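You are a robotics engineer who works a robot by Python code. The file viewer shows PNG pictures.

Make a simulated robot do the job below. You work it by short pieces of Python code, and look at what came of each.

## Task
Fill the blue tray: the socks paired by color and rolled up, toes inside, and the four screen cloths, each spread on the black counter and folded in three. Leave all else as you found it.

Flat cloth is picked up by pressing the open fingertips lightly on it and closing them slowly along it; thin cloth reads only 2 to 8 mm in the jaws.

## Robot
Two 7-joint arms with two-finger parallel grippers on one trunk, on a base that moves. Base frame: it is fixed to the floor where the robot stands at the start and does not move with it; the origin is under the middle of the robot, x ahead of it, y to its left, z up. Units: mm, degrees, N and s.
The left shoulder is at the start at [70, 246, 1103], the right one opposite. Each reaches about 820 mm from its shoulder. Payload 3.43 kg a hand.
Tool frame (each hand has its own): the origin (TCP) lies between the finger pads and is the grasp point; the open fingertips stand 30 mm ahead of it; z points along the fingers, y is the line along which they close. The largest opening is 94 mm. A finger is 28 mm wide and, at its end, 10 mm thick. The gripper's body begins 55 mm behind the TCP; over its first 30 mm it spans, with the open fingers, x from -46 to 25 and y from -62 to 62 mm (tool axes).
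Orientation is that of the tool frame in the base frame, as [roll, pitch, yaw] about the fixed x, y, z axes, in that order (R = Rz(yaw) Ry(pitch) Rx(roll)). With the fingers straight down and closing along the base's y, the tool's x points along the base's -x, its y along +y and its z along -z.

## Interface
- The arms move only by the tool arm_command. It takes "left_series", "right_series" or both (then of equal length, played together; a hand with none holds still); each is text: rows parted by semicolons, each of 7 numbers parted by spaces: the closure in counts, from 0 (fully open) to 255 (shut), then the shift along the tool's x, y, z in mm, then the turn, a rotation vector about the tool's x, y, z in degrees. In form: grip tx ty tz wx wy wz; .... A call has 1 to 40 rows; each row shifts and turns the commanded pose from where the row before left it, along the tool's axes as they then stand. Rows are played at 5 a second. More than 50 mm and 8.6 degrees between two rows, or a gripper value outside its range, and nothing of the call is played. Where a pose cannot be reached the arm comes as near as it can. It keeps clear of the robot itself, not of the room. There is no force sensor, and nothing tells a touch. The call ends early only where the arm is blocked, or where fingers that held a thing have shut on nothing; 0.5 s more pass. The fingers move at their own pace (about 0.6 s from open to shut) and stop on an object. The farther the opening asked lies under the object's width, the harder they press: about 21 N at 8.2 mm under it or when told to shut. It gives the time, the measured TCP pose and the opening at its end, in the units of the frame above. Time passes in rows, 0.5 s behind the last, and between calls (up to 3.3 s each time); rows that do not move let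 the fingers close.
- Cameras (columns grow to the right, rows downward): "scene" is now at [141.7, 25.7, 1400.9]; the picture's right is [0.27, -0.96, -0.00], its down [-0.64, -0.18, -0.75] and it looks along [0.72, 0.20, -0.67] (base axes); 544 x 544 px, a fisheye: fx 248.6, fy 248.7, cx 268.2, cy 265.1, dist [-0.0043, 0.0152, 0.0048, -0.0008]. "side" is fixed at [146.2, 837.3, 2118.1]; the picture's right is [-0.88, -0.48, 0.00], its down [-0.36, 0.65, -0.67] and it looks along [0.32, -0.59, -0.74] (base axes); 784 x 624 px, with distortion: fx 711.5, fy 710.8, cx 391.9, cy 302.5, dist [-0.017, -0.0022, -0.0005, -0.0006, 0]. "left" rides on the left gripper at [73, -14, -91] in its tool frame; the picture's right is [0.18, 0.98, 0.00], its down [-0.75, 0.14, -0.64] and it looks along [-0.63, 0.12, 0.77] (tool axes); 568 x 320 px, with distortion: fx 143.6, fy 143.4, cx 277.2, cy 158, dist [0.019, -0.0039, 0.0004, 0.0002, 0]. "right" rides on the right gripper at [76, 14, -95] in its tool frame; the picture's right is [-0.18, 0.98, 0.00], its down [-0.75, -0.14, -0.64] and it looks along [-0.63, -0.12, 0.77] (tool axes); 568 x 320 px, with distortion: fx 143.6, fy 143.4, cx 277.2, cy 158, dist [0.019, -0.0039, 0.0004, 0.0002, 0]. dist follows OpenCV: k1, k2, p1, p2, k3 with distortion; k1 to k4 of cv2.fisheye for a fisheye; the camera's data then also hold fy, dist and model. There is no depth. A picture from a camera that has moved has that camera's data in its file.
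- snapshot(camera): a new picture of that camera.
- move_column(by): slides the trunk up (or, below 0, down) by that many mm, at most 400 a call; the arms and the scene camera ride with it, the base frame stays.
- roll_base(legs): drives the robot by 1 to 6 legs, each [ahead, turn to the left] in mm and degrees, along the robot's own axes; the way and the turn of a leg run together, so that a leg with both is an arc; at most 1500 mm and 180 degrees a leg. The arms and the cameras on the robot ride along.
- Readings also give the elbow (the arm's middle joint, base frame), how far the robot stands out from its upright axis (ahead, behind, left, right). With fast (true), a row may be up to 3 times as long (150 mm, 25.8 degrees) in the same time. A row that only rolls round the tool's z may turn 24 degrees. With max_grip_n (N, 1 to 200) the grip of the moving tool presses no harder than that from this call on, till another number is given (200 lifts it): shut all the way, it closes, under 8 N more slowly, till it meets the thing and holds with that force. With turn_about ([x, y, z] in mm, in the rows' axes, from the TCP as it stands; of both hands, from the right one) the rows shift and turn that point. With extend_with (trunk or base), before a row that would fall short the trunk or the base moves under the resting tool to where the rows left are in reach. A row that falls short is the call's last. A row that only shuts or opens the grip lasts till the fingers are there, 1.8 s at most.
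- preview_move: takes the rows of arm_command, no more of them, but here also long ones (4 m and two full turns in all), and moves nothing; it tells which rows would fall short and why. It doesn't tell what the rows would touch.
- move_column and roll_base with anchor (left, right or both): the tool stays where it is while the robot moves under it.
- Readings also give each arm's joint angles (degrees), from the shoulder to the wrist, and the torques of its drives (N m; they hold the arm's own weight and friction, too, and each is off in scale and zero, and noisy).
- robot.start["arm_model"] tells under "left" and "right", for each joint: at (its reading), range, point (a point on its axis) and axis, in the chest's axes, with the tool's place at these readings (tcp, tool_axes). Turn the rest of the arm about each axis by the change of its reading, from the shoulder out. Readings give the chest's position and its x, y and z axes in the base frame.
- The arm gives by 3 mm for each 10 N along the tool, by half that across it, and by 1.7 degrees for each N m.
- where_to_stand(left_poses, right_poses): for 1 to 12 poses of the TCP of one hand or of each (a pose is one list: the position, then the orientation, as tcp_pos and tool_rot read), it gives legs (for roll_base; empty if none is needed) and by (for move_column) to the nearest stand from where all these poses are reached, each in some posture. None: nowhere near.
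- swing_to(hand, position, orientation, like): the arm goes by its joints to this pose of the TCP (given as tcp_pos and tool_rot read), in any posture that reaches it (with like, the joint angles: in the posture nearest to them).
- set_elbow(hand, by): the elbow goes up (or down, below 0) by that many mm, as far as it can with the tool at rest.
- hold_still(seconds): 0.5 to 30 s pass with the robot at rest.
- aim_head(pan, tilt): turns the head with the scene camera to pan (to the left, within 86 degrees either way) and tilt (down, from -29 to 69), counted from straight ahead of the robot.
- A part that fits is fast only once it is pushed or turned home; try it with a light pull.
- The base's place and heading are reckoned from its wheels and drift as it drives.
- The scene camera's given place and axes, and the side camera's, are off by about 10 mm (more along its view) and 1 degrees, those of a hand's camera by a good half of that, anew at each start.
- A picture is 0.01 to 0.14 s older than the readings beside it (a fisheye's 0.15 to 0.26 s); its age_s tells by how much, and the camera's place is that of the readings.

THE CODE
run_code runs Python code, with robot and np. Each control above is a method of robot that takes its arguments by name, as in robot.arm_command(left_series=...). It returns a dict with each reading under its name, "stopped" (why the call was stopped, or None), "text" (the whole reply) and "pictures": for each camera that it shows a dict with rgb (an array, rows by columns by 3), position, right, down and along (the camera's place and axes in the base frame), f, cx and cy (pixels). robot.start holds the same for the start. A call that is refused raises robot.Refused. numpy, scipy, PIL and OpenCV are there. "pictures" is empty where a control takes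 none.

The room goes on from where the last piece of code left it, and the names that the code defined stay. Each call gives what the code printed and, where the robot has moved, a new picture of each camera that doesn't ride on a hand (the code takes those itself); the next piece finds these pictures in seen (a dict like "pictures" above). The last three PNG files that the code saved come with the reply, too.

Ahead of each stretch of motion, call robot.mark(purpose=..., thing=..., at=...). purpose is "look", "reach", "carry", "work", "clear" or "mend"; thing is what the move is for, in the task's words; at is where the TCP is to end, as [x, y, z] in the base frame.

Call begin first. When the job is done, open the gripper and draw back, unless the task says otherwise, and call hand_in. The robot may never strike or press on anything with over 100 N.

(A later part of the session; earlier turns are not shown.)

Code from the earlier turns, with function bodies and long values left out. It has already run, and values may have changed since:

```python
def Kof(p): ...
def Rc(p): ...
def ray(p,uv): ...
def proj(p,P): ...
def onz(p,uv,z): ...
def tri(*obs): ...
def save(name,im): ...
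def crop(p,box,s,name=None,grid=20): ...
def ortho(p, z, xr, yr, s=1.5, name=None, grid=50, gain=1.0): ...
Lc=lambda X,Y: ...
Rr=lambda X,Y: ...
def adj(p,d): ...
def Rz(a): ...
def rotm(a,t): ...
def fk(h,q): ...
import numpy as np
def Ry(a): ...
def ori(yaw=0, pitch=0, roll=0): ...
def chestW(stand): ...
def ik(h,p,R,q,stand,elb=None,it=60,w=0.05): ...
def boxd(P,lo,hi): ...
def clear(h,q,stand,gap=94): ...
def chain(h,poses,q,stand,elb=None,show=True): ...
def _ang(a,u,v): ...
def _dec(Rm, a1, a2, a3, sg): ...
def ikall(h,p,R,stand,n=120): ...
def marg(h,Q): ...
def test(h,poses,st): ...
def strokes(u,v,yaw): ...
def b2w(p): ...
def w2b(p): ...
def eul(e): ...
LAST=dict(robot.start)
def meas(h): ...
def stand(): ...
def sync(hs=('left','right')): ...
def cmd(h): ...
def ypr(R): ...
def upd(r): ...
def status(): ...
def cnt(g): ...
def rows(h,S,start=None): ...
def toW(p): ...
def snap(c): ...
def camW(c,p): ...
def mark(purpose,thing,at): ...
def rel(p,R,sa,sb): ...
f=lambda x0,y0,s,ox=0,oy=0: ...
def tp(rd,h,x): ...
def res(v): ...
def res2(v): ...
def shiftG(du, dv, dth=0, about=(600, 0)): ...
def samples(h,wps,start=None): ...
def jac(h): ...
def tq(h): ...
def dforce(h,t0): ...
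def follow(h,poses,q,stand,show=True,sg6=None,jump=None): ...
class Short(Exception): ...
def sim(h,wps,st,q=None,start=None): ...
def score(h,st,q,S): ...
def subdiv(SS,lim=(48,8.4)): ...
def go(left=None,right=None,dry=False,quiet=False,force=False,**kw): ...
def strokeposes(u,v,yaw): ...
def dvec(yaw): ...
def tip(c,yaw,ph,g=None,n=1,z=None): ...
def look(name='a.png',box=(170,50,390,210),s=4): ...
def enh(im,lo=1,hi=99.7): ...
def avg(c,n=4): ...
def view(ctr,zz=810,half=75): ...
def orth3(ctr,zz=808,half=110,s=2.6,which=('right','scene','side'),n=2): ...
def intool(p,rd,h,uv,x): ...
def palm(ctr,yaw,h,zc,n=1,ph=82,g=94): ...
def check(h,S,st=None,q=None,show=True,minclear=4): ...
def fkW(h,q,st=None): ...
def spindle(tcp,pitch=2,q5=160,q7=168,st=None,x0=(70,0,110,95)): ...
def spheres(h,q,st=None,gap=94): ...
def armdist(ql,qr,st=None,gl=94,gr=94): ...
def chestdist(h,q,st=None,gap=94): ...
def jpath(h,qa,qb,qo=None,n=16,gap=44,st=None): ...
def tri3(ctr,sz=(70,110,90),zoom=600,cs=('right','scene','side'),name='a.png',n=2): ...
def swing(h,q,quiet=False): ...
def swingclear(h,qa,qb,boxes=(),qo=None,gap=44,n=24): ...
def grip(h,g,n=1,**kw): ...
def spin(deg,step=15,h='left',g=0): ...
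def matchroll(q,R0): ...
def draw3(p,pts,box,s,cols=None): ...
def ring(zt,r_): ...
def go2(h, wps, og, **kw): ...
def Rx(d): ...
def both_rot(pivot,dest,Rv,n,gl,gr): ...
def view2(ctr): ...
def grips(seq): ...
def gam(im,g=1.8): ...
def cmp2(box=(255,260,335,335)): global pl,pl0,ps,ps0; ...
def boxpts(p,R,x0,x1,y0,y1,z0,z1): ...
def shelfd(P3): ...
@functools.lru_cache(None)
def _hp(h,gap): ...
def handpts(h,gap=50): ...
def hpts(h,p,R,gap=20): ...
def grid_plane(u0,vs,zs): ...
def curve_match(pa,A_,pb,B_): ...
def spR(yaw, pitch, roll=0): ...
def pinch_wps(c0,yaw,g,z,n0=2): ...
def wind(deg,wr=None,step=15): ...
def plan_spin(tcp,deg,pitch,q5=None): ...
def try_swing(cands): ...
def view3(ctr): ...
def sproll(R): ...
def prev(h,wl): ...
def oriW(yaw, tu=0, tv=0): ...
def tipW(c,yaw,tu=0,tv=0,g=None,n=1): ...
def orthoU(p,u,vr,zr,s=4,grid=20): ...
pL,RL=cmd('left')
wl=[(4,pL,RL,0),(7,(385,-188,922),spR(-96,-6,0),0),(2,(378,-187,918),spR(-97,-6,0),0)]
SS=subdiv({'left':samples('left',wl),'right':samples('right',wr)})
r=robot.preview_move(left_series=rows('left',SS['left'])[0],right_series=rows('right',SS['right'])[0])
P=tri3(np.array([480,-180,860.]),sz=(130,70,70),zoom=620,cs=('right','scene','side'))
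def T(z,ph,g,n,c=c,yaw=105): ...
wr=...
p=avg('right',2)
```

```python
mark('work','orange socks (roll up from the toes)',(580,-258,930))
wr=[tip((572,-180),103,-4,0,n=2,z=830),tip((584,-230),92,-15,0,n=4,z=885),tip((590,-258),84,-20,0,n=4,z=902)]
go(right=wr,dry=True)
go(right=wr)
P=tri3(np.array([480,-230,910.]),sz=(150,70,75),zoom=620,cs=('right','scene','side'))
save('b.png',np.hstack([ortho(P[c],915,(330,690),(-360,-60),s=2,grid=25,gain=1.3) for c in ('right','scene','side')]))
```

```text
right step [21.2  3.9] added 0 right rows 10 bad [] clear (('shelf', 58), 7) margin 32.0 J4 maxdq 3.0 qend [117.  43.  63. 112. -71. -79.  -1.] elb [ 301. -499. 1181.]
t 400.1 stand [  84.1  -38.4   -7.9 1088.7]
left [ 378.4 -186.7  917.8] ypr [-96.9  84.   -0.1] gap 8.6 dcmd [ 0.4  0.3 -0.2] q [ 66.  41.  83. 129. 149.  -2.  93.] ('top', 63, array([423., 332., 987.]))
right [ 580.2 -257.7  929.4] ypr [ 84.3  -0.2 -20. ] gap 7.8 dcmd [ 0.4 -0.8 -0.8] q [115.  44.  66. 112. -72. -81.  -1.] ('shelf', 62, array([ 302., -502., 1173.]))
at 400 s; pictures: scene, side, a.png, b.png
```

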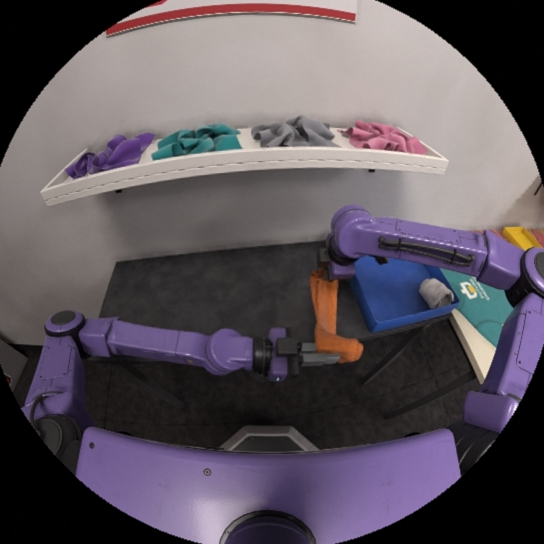

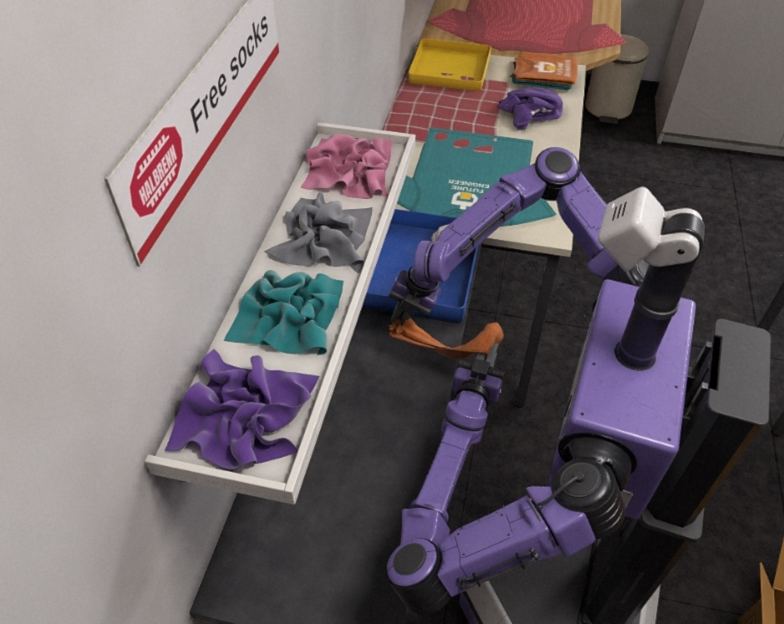

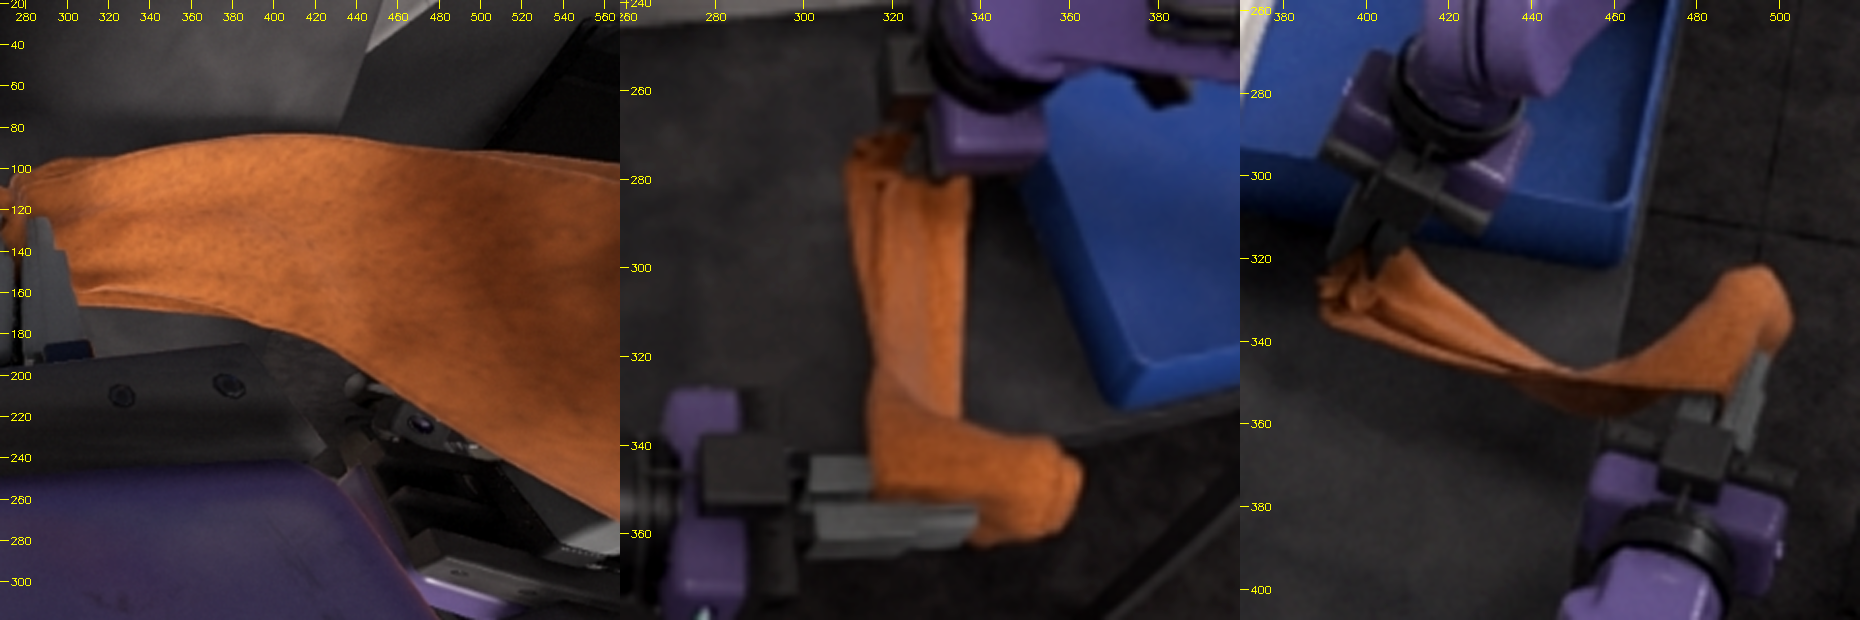

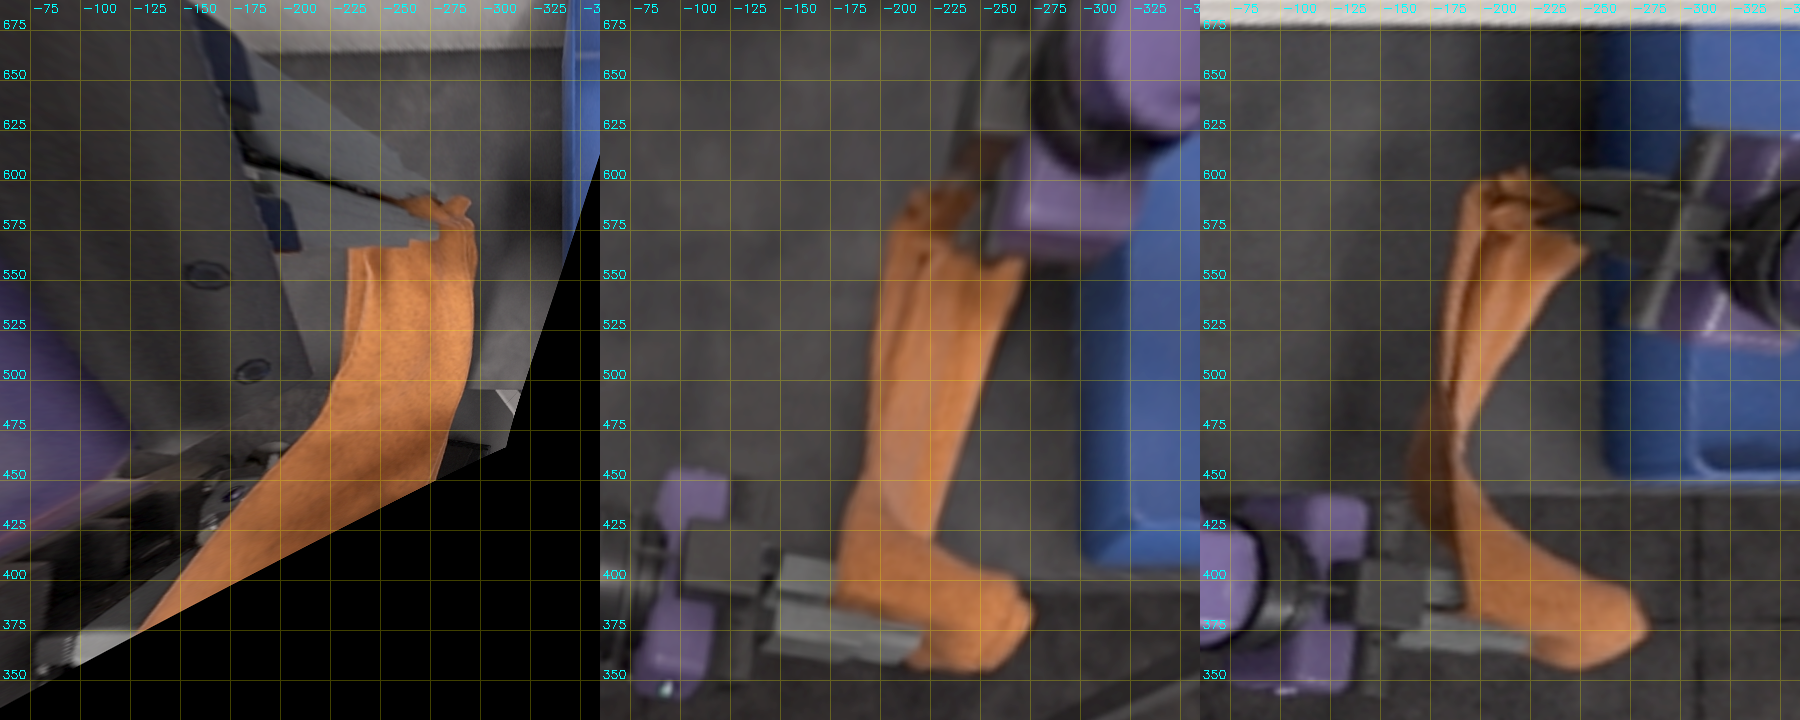

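```python
wind(130,tip((538,-252),84,-8,0,n=1,z=905))
print(np.round(sproll(meas('left')[1])))
P=tri3(np.array([450,-230,910.]),sz=(150,60,65),zoom=620,cs=('right','scene','side'))
```

```text
["left joints allow a turn about the tool's z of: [240.0, -220.0]"]
t 402.4 stand [  84.   -38.2   -7.9 1088.9]
left [ 378.3 -186.7  917.7] ypr [ 90.2 -80.5  49.8] gap 8.4 dcmd [0. 0. 0.] q [ 83.  37.  67. 128. 102. -15.  24.] ('top', 76, array([ 449.,  315., 1046.]))
right [ 534.4 -252.   934.1] ypr [84.2 -0.  -8.1] gap 7.6 dcmd [ 0.6 -0.4 -0.6] q [117.  45.  65. 114. -55. -89.  -1.] ('shelf', 60, array([ 296., -503., 1181.]))
[-97.  -6. 130.]
at 404 s; pictures: scene, side, a.png
```

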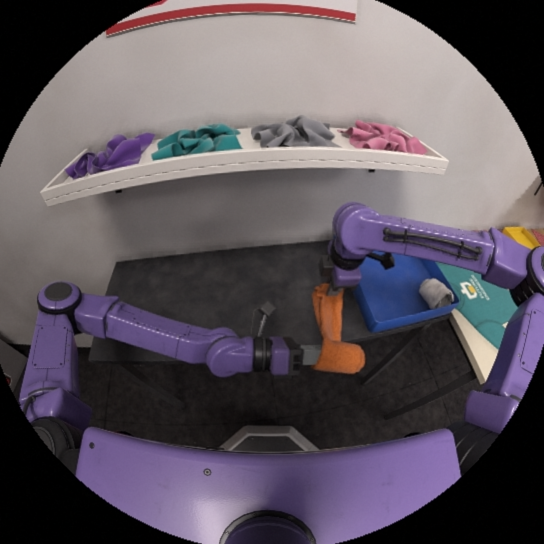

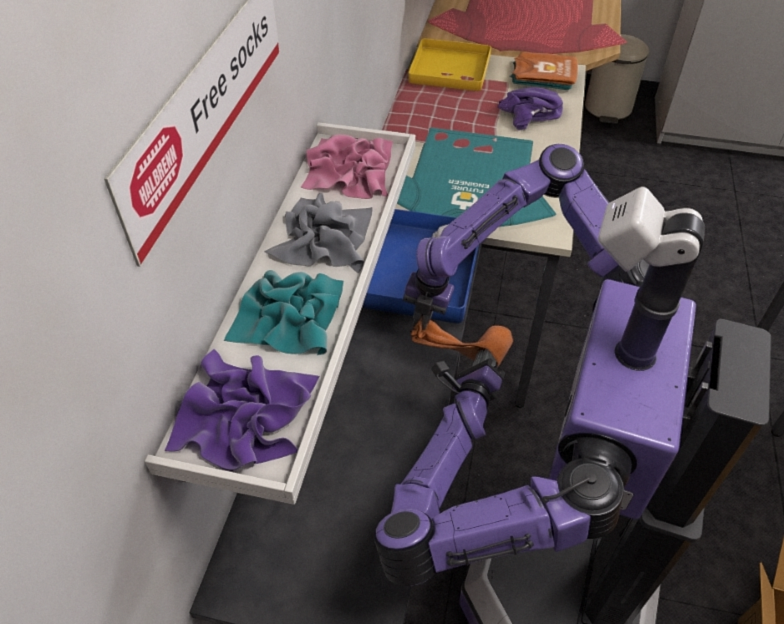

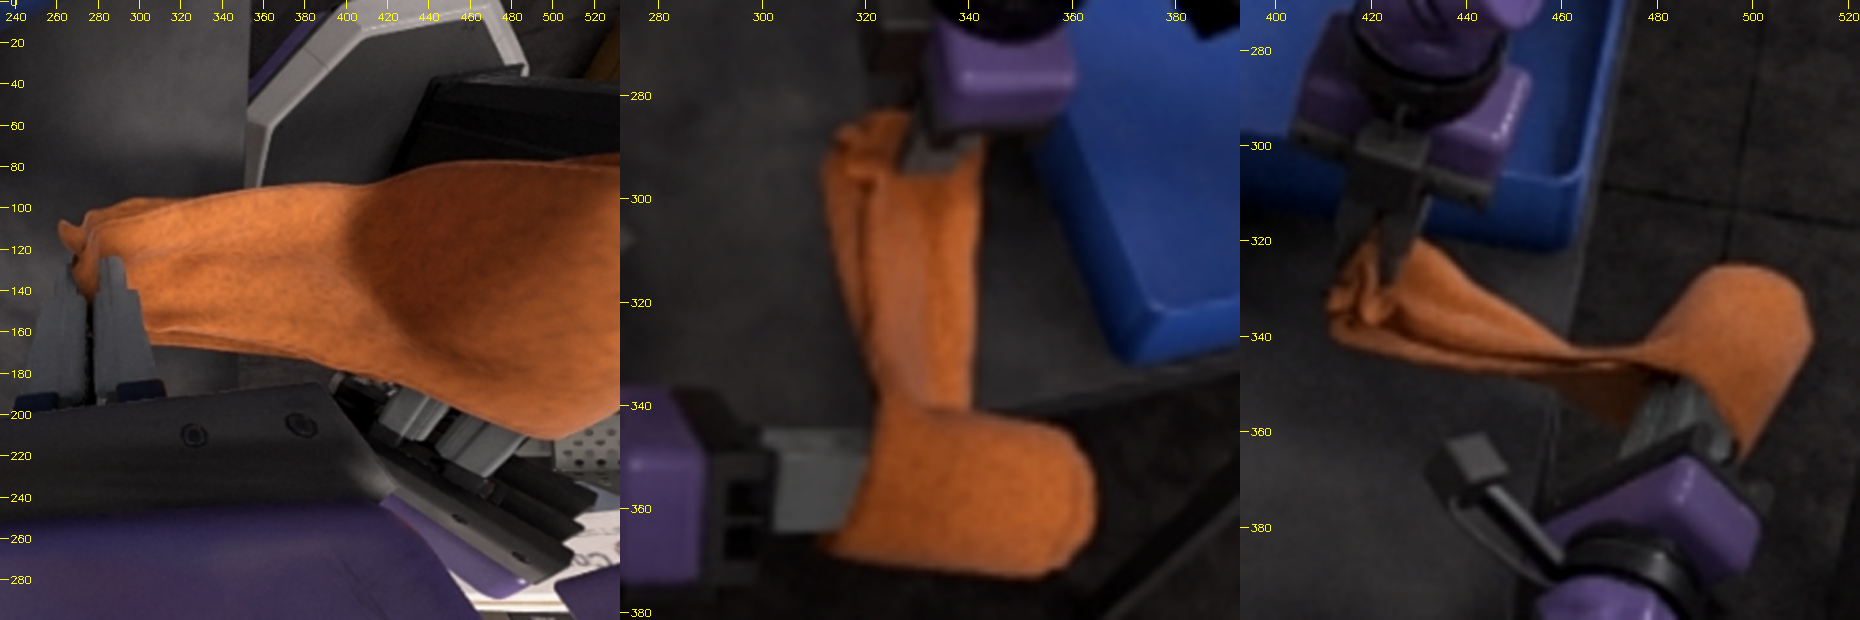

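```python
try_swing([((414,-203,924),82,-6,20),((410,-203,924),70,-6,32)])
print(np.round(sproll(meas('left')[1])))
P=tri3(np.array([460,-235,915.]),sz=(150,55,55),zoom=620,cs=('right','scene','side'))
```

```text
q [ 67.4  37.8  84.7 122.7  20.    0.   12.7] clear [ 76  71 116]
   [ 378. -186.  918.] [-0.12 -0.99 -0.11]
   [ 375. -191.  923.] [-0.16 -0.98 -0.09]
   [ 377. -194.  925.] [-0.18 -0.98 -0.08]
   [ 384. -197.  925.] [-0.18 -0.98 -0.09]
   [ 396. -201.  924.] [-0.14 -0.98 -0.1 ]
   [ 414. -203.  924.] [-0.09 -0.99 -0.1 ]
[]
t 405.9 stand [  84.   -38.4   -7.9 1089.1]
left [ 414.3 -203.1  924. ] ypr [ 81.1 -82.7 -31.6] gap 8.1 dcmd [0. 0. 0.] q [ 68.  38.  85. 123.  38.   0.  -5.] ('top', 85, array([433., 317., 993.]))
right [ 534.5 -252.1  934.1] ypr [84.2 -0.  -8.1] gap 7.6 dcmd [ 0.6 -0.5 -0.6] q [117.  45.  65. 114. -55. -89.  -1.] ('shelf', 60, array([ 296., -504., 1181.]))
[ -95.   -6. -148.]
at 408 s; pictures: scene, side, a.png
```

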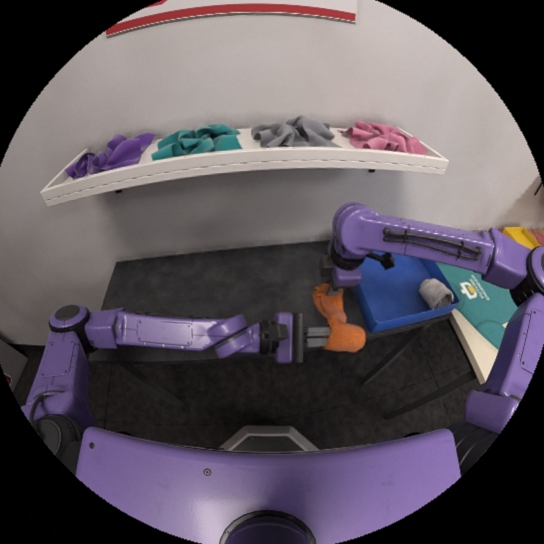

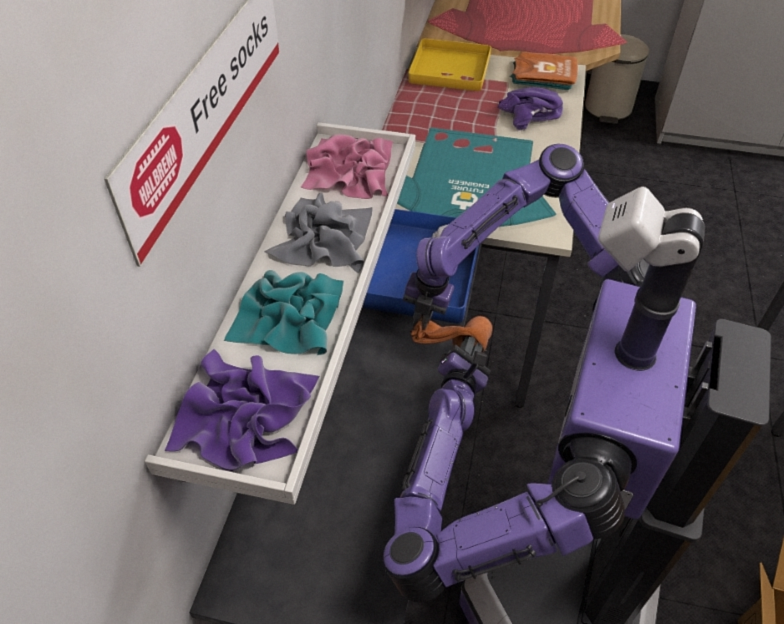

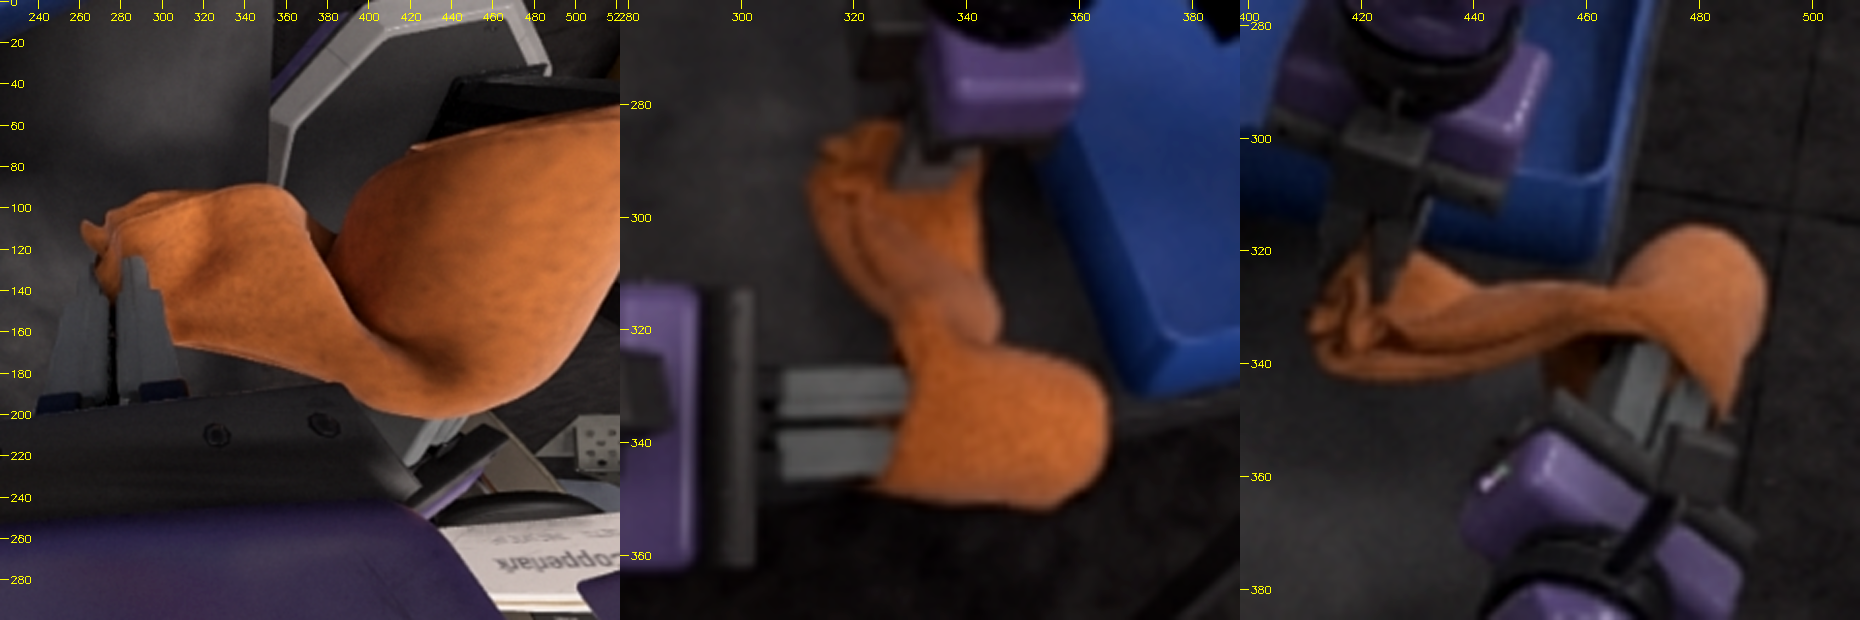

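```python
try_swing([((440,-210,928),84,-6,-50),((436,-210,928),72,-6,-40)])
print(np.round(sproll(meas('left')[1])))
P=tri3(np.array([475,-240,915.]),sz=(150,50,50),zoom=620,cs=('right','scene','side'))
```

```text
q [ 68.3  36.5  85.8 119.3 -50.    0.    0.3] clear [ 67  49 120]
   [ 414. -203.  924.] [-0.09 -0.99 -0.11]
   [ 419. -205.  925.] [-0.08 -0.99 -0.11]
   [ 424. -206.  926.] [-0.07 -0.99 -0.11]
   [ 429. -207.  926.] [-0.06 -0.99 -0.11]
   [ 435. -209.  927.] [-0.05 -0.99 -0.1 ]
   [ 440. -210.  928.] [-0.05 -0.99 -0.1 ]
[]
t 410.4 stand [  84.   -38.3   -7.9 1089.3]
left [ 440.5 -210.1  927.8] ypr [-80.2  76.1 -63.6] gap 7.6 dcmd [0. 0. 0.] q [ 69.  36.  86. 119. -30.   0. -19.] ('top', 68, array([438., 311., 996.]))
right [ 534.3 -252.   934.3] ypr [84.2 -0.  -8.1] gap 7.8 dcmd [ 0.4 -0.5 -0.4] q [117.  45.  65. 114. -55. -89.  -1.] ('shelf', 60, array([ 296., -504., 1182.]))
[-93.  -6. -64.]
at 410 s; pictures: scene, side, a.png
```

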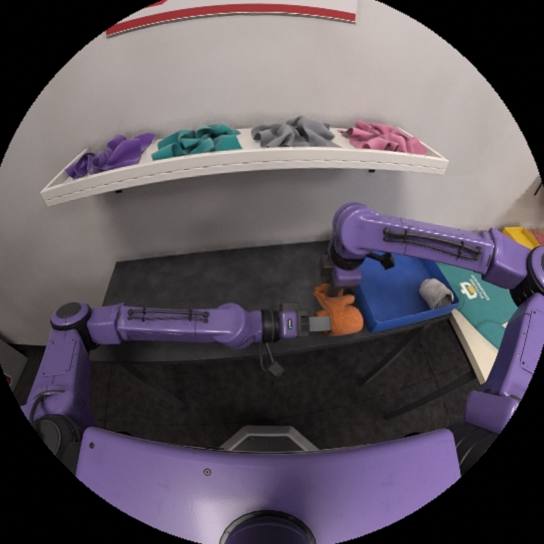

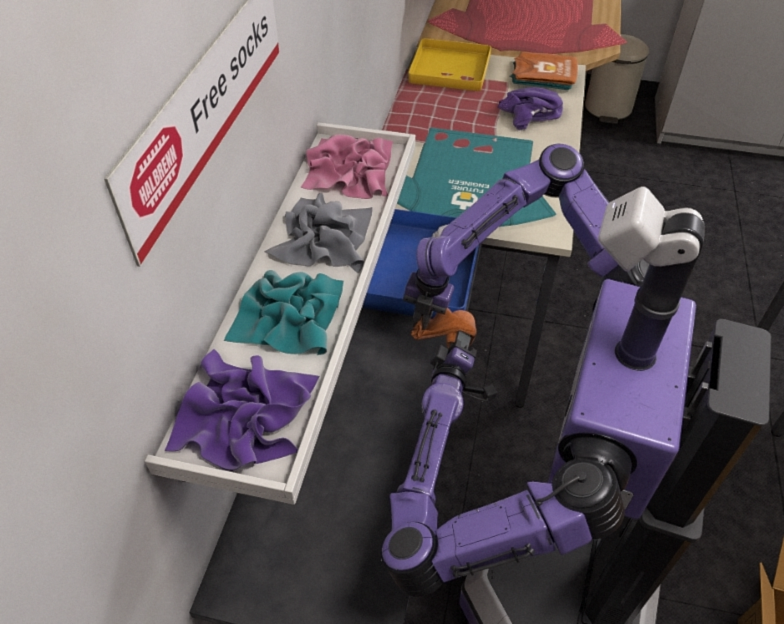

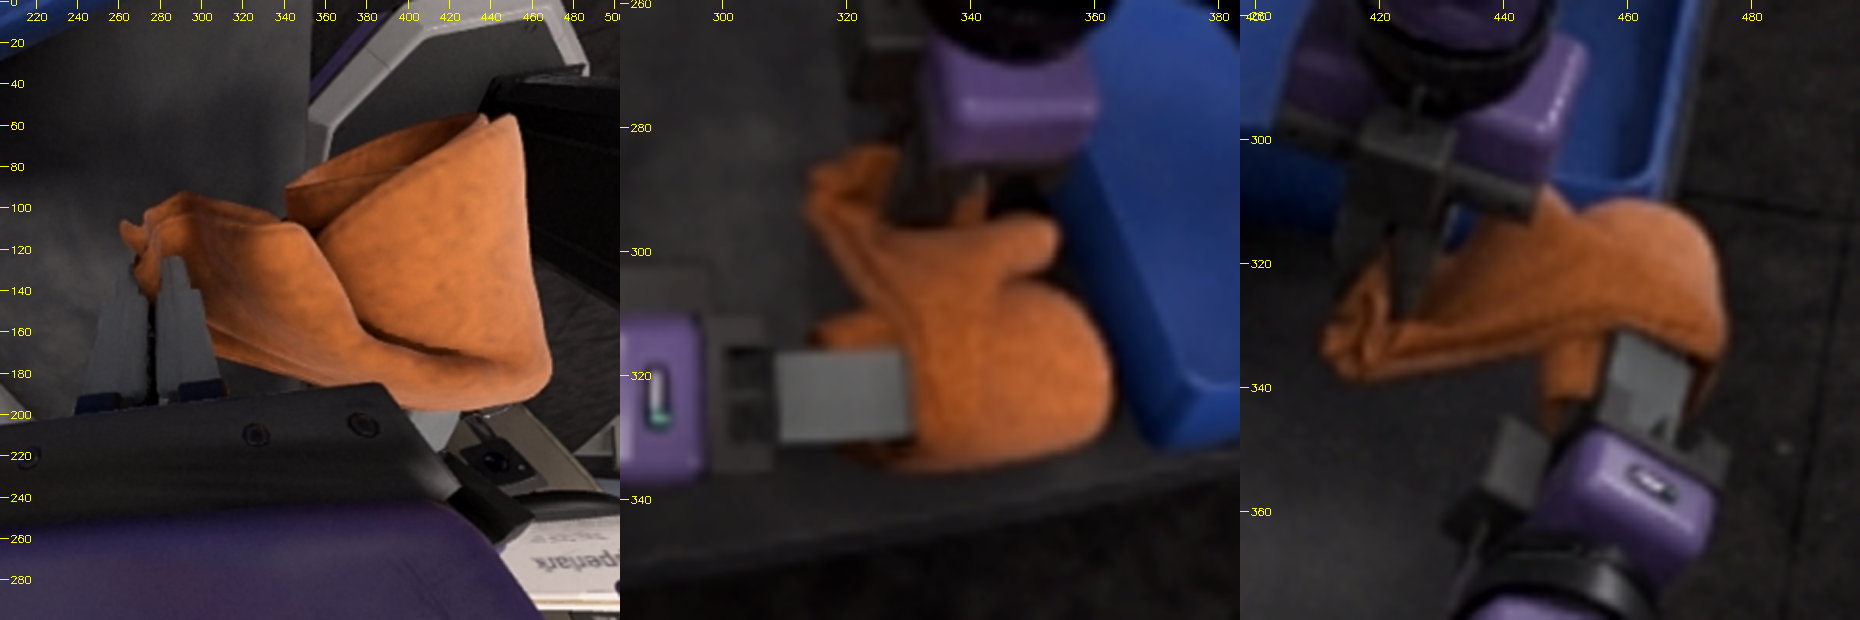

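```python
try_swing([((478,-215,932),84,-6,-125),((473,-215,932),72,-6,-110)])
print(np.round(sproll(meas('left')[1])))
P=tri3(np.array([495,-245,915.]),sz=(130,45,45),zoom=620,cs=('right','scene','side'))
```

```text
q [  69.1   35.2   87.3  114.7 -125.     0.    -6.8] clear [ 31   6 129]
   [ 440. -210.  928.] [-0.05 -0.99 -0.11]
   [ 448. -211.  929.] [-0.03 -0.99 -0.11]
   [ 455. -212.  929.] [-0.02 -0.99 -0.11]
   [ 463. -213.  930.] [-0.01 -0.99 -0.11]
   [ 471. -214.  931.] [ 0.01 -0.99 -0.11]
   [ 478. -215.  932.] [ 0.02 -0.99 -0.1 ]
REFUSED it found no way there; nothing moved
q [  69.2   35.3   87.1  115.2 -110.     0.    -9.8] clear [ 33  12 129]
   [ 440. -210.  928.] [-0.05 -0.99 -0.11]
   [ 447. -211.  929.] [-0.04 -0.99 -0.11]
   [ 453. -212.  929.] [-0.02 -0.99 -0.11]
   [ 460. -213.  930.] [-0.01 -0.99 -0.11]
   [ 467. -214.  931.] [-0.   -0.99 -0.11]
   [ 473. -215.  932.] [ 0.01 -0.99 -0.1 ]
[]
t 412.6 stand [  84.   -38.3   -7.9 1089.3]
left [ 473.3 -215.1  930.3] ypr [-90.4  83.6   7.3] gap 7.3 dcmd [0. 0. 0.] q [ 70.  35.  86. 115. -65.   0. -54.] ('top', 33, array([ 442.,  305., 1001.]))
right [ 534.4 -252.   936.1] ypr [84.3  0.1 -8. ] gap 7.8 dcmd [ 0.6 -0.4  1.4] q [118.  45.  66. 114. -55. -89.  -1.] ('shelf', 59, array([ 296., -503., 1182.]))
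[-90.  -6.   7.]
at 413 s; pictures: scene, side, a.png
```

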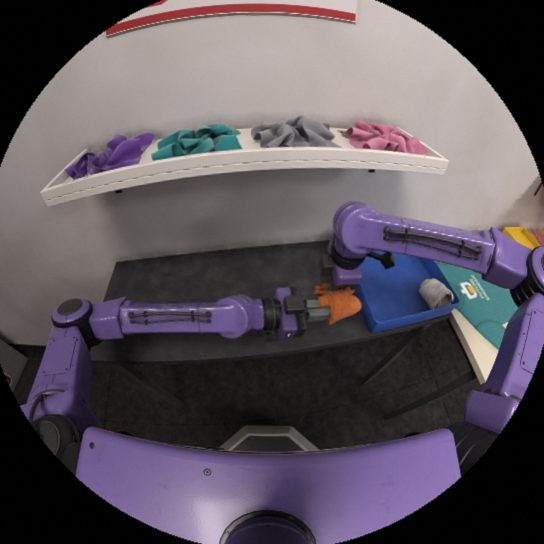

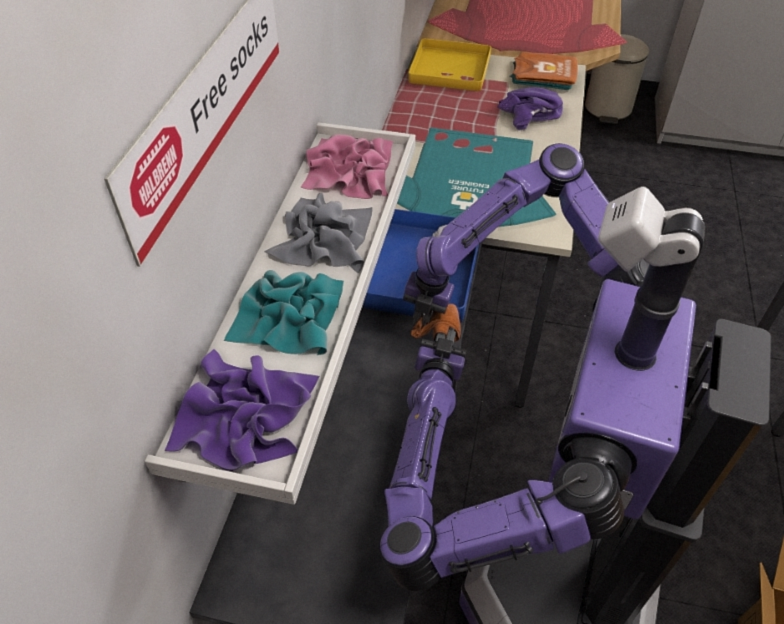

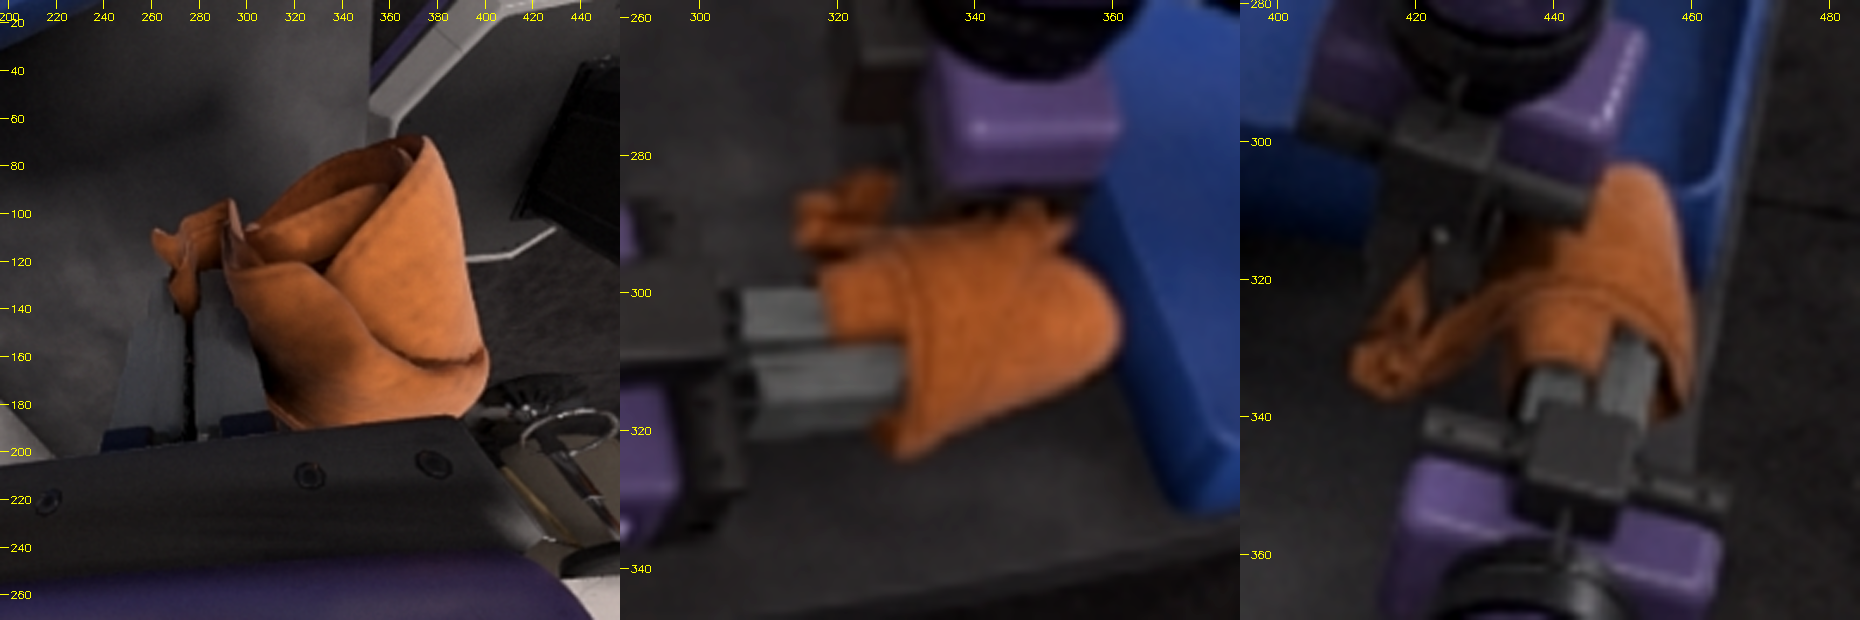

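```python
wr=[tip((538,-252),84,-8,0,n=1,z=906),tip((556,-252),85,-10,44,n=3,z=910),tip((560,-275),87,-12,60,n=3,z=935),tip((530,-335),90,-15,80,n=5,z=925)]
go(right=wr,dry=True)
go(right=wr)
P=tri3(np.array([490,-255,915.]),sz=(130,45,45),zoom=620,cs=('right','scene','side'))
```

```text
right step [17.2  0.9] added 0 right rows 12 bad [] clear (('shelf', 43), 5) margin 23.0 J4 maxdq 4.0 qend [125.  63.  61. 121. -62. -88. -16.] elb [ 220. -554. 1166.]
t 415.7 stand [  84.1  -38.3   -7.9 1089.6]
left [ 473.7 -215.3  931.3] ypr [-90.3  83.7   7.7] gap 7.3 dcmd [ 0.4 -0.2  1. ] q [ 70.  35.  86. 115. -65.   0. -55.] ('top', 34, array([ 442.,  305., 1000.]))
right [ 522.9 -335.3  953.5] ypr [ 90.1  -0.1 -15.2] gap 79.7 dcmd [ 0.7 -0.3 -0.5] q [120.  64.  65. 121. -62. -90. -15.] ('trayL', 56, array([ 221., -557., 1155.]))
at 417 s; pictures: scene, side, a.png
```

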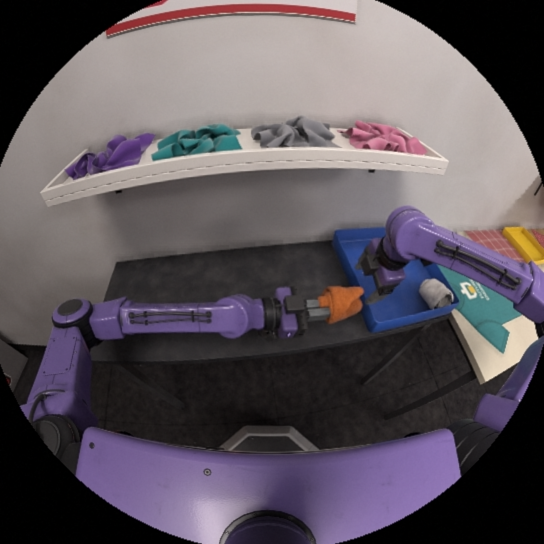

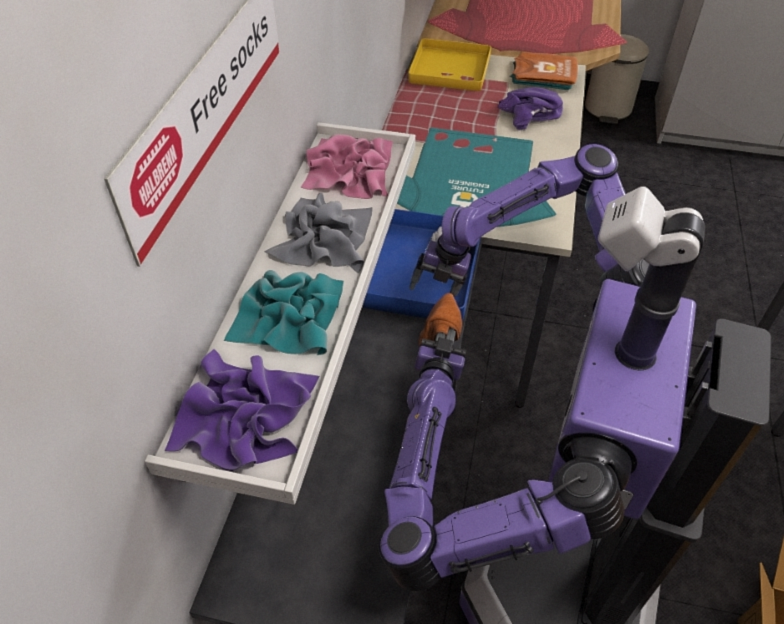

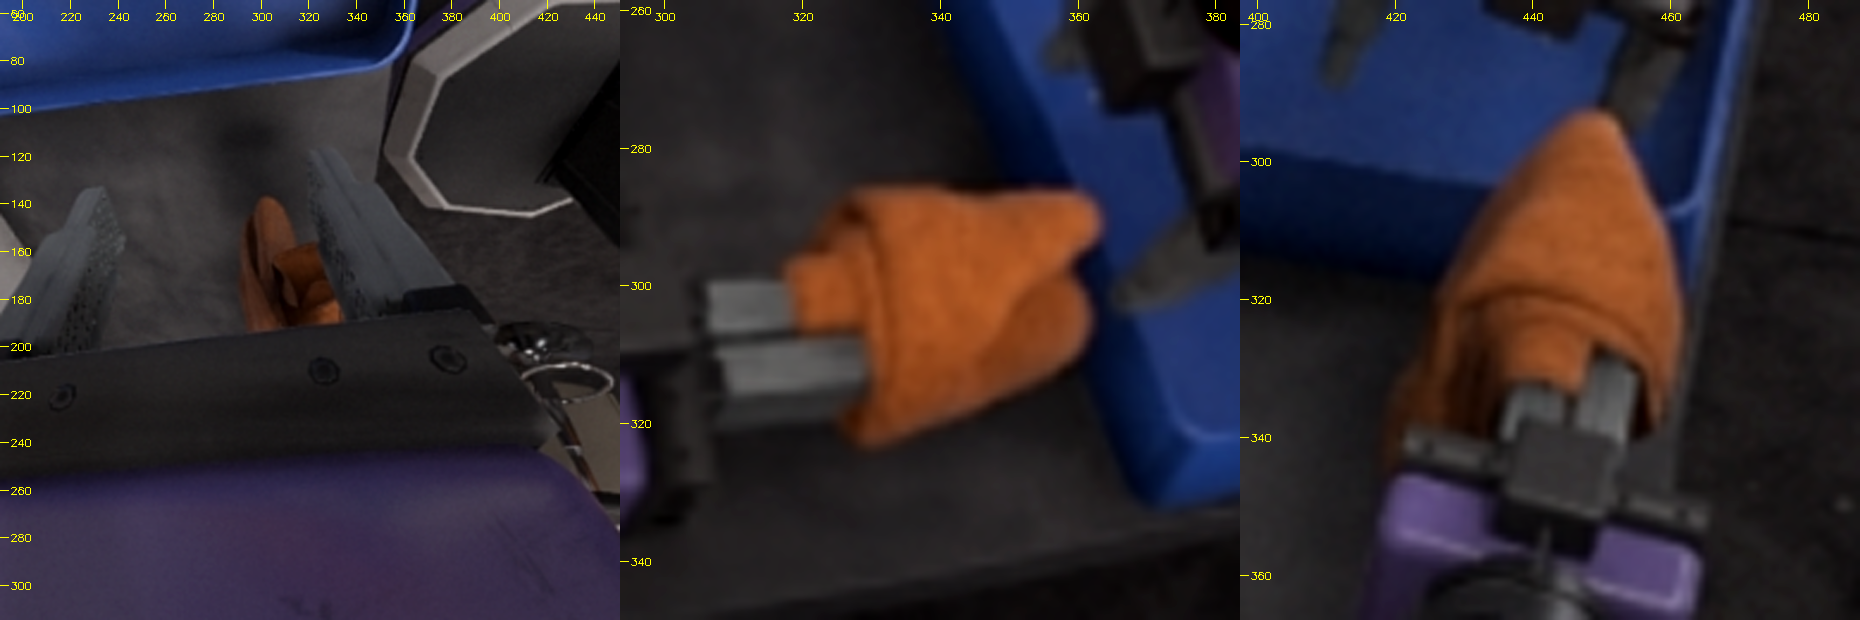

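```python
p=avg('left',3)
save('a.png',enh(crop(p,(140,0,500,260),4),.5,99.9))
print(LAST['text'].split('\n')[10:16])
```

```text
['right_joint angles: [120.1, 63.9, 65.4, 121.4, -62.4, -89.9, -15.4]', 'right_joint torques: [11.23, -2.68, 9.47, -1.79, -0.15, -0.08, 0.03]', 'right_elbow: [371.0, -473.0, 1155.0]', "right joints allow a turn about the tool's z of: [290.0, -160.0]", 'trunk travel left (down, up): [-669.0, 171.0]', 'robot x, y, heading: [94.5, -10.8, 8.4]']
at 417 s; pictures: a.png
```

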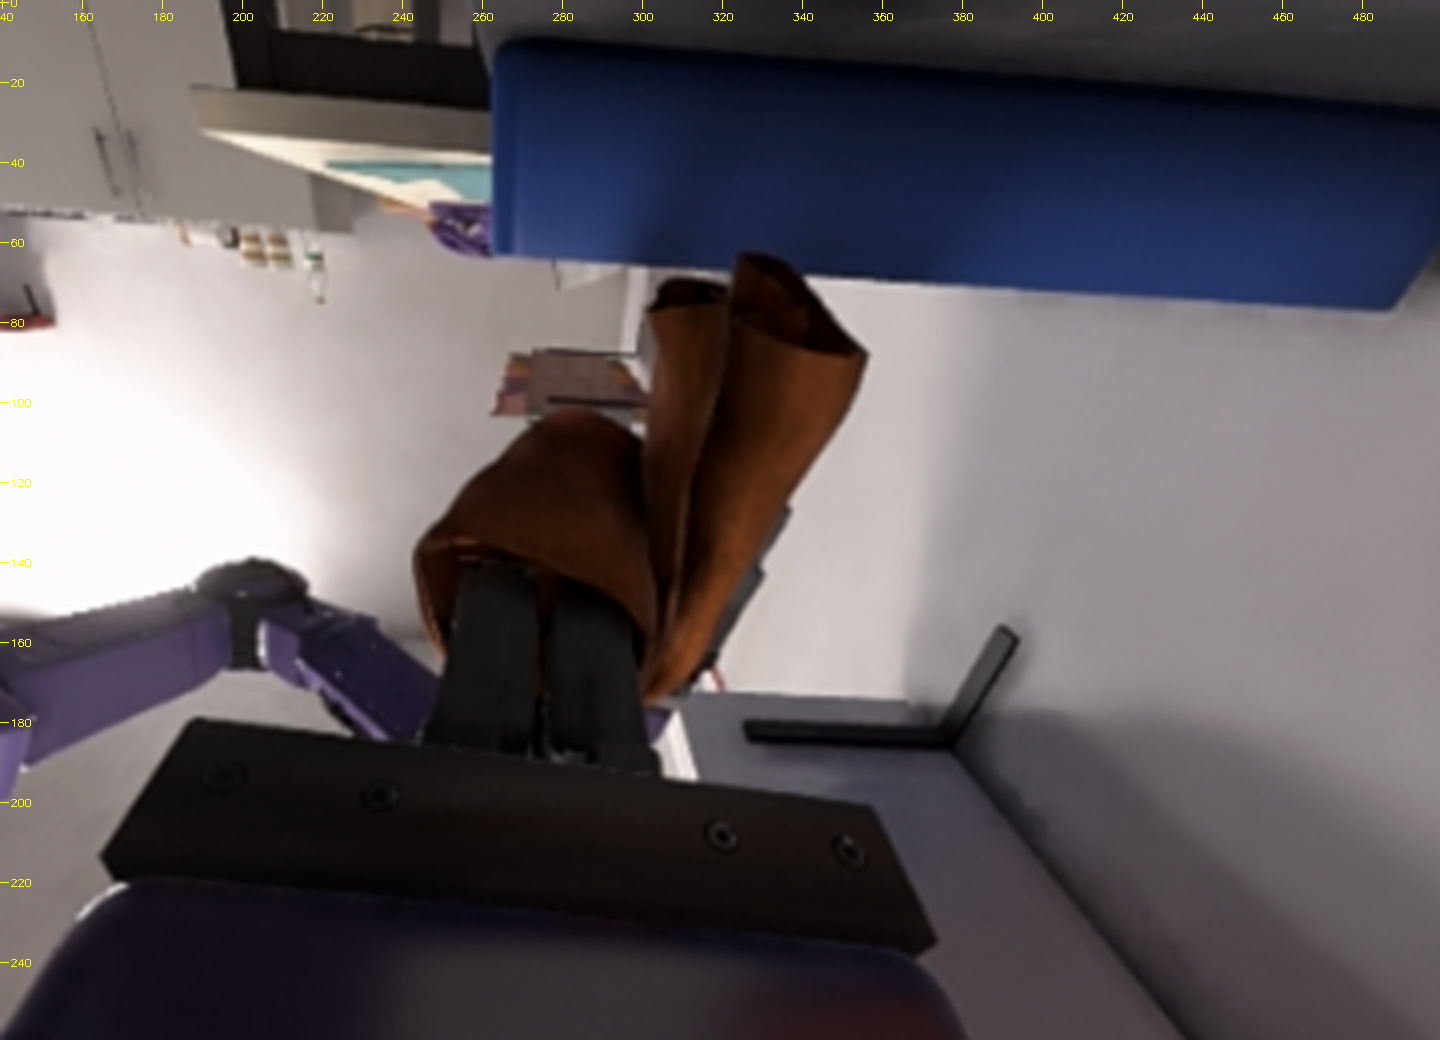

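```python
for uv,vv in (((356,88),-215),((327,63),-270),((302,78),-215)):
    o,d=ray(p,uv); d=np.array(d).ravel(); o=np.array(o).ravel(); print((o+d*(vv-o[1])/d[1]).round())
pL,RL=cmd('left')
wl=[(5,(476,-217,932),spR(-90,-9,48),0),(5,(478,-219,932),spR(-90,-12,88),0)]
prev('left',wl)
go(left=wl,force=True)
print(np.round(sproll(meas('left')[1])))
P=tri3(np.array([490,-255,915.]),sz=(110,45,45),zoom=620,cs=('left','scene','side'))
```

```text
Traceback (most recent call last):
  File "code196", line 2, in <module>
    o,d=ray(p,uv); d=np.array(d).ravel(); o=np.array(o).ravel(); print((o+d*(vv-o[1])/d[1]).round())
    ^^^
ValueError: not enough values to unpack (expected 2, got 1)
at 417 s; pictures: none, as the robot has not moved
```

```python
def rayOD(p,uv): return np.array(p['position'],float).ravel(),np.array(ray(p,uv),float).ravel()
for uv,vv in (((356,88),-215),((327,63),-270),((302,78),-215)):
    o,d=rayOD(p,uv); print((o+d*(vv-o[1])/d[1]).round())
pL,RL=cmd('left')
wl=[(5,(476,-217,932),spR(-90,-9,48),0),(5,(478,-219,932),spR(-90,-12,88),0)]
prev('left',wl)
go(left=wl,force=True)
print(np.round(sproll(meas('left')[1])))
P=tri3(np.array([490,-255,915.]),sz=(110,45,45),zoom=620,cs=('left','scene','side'))
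```

```text
[ 530. -215.  868.]
[ 522. -270.  855.]
[ 491. -215.  864.]
10 every row is in reach
t 419.3 stand [  83.9  -38.6   -7.9 1089.2]
left [ 478.5 -218.8  933.7] ypr [-172.7    6.8   78.1] gap 7.0 dcmd [0.5 0.2 1.7] q [  96.   29.   65.  115.  -79.   13. -110.] ('top', 84, array([ 466.,  277., 1103.]))
right [ 522.8 -335.6  953.3] ypr [ 90.1  -0.1 -15.2] gap 79.7 dcmd [ 0.5 -0.6 -0.7] q [120.  64.  65. 121. -62. -90. -15.] ('trayL', 56, array([ 221., -557., 1155.]))
[-90. -12.  89.]
at 420 s; pictures: scene, side, a.png
```

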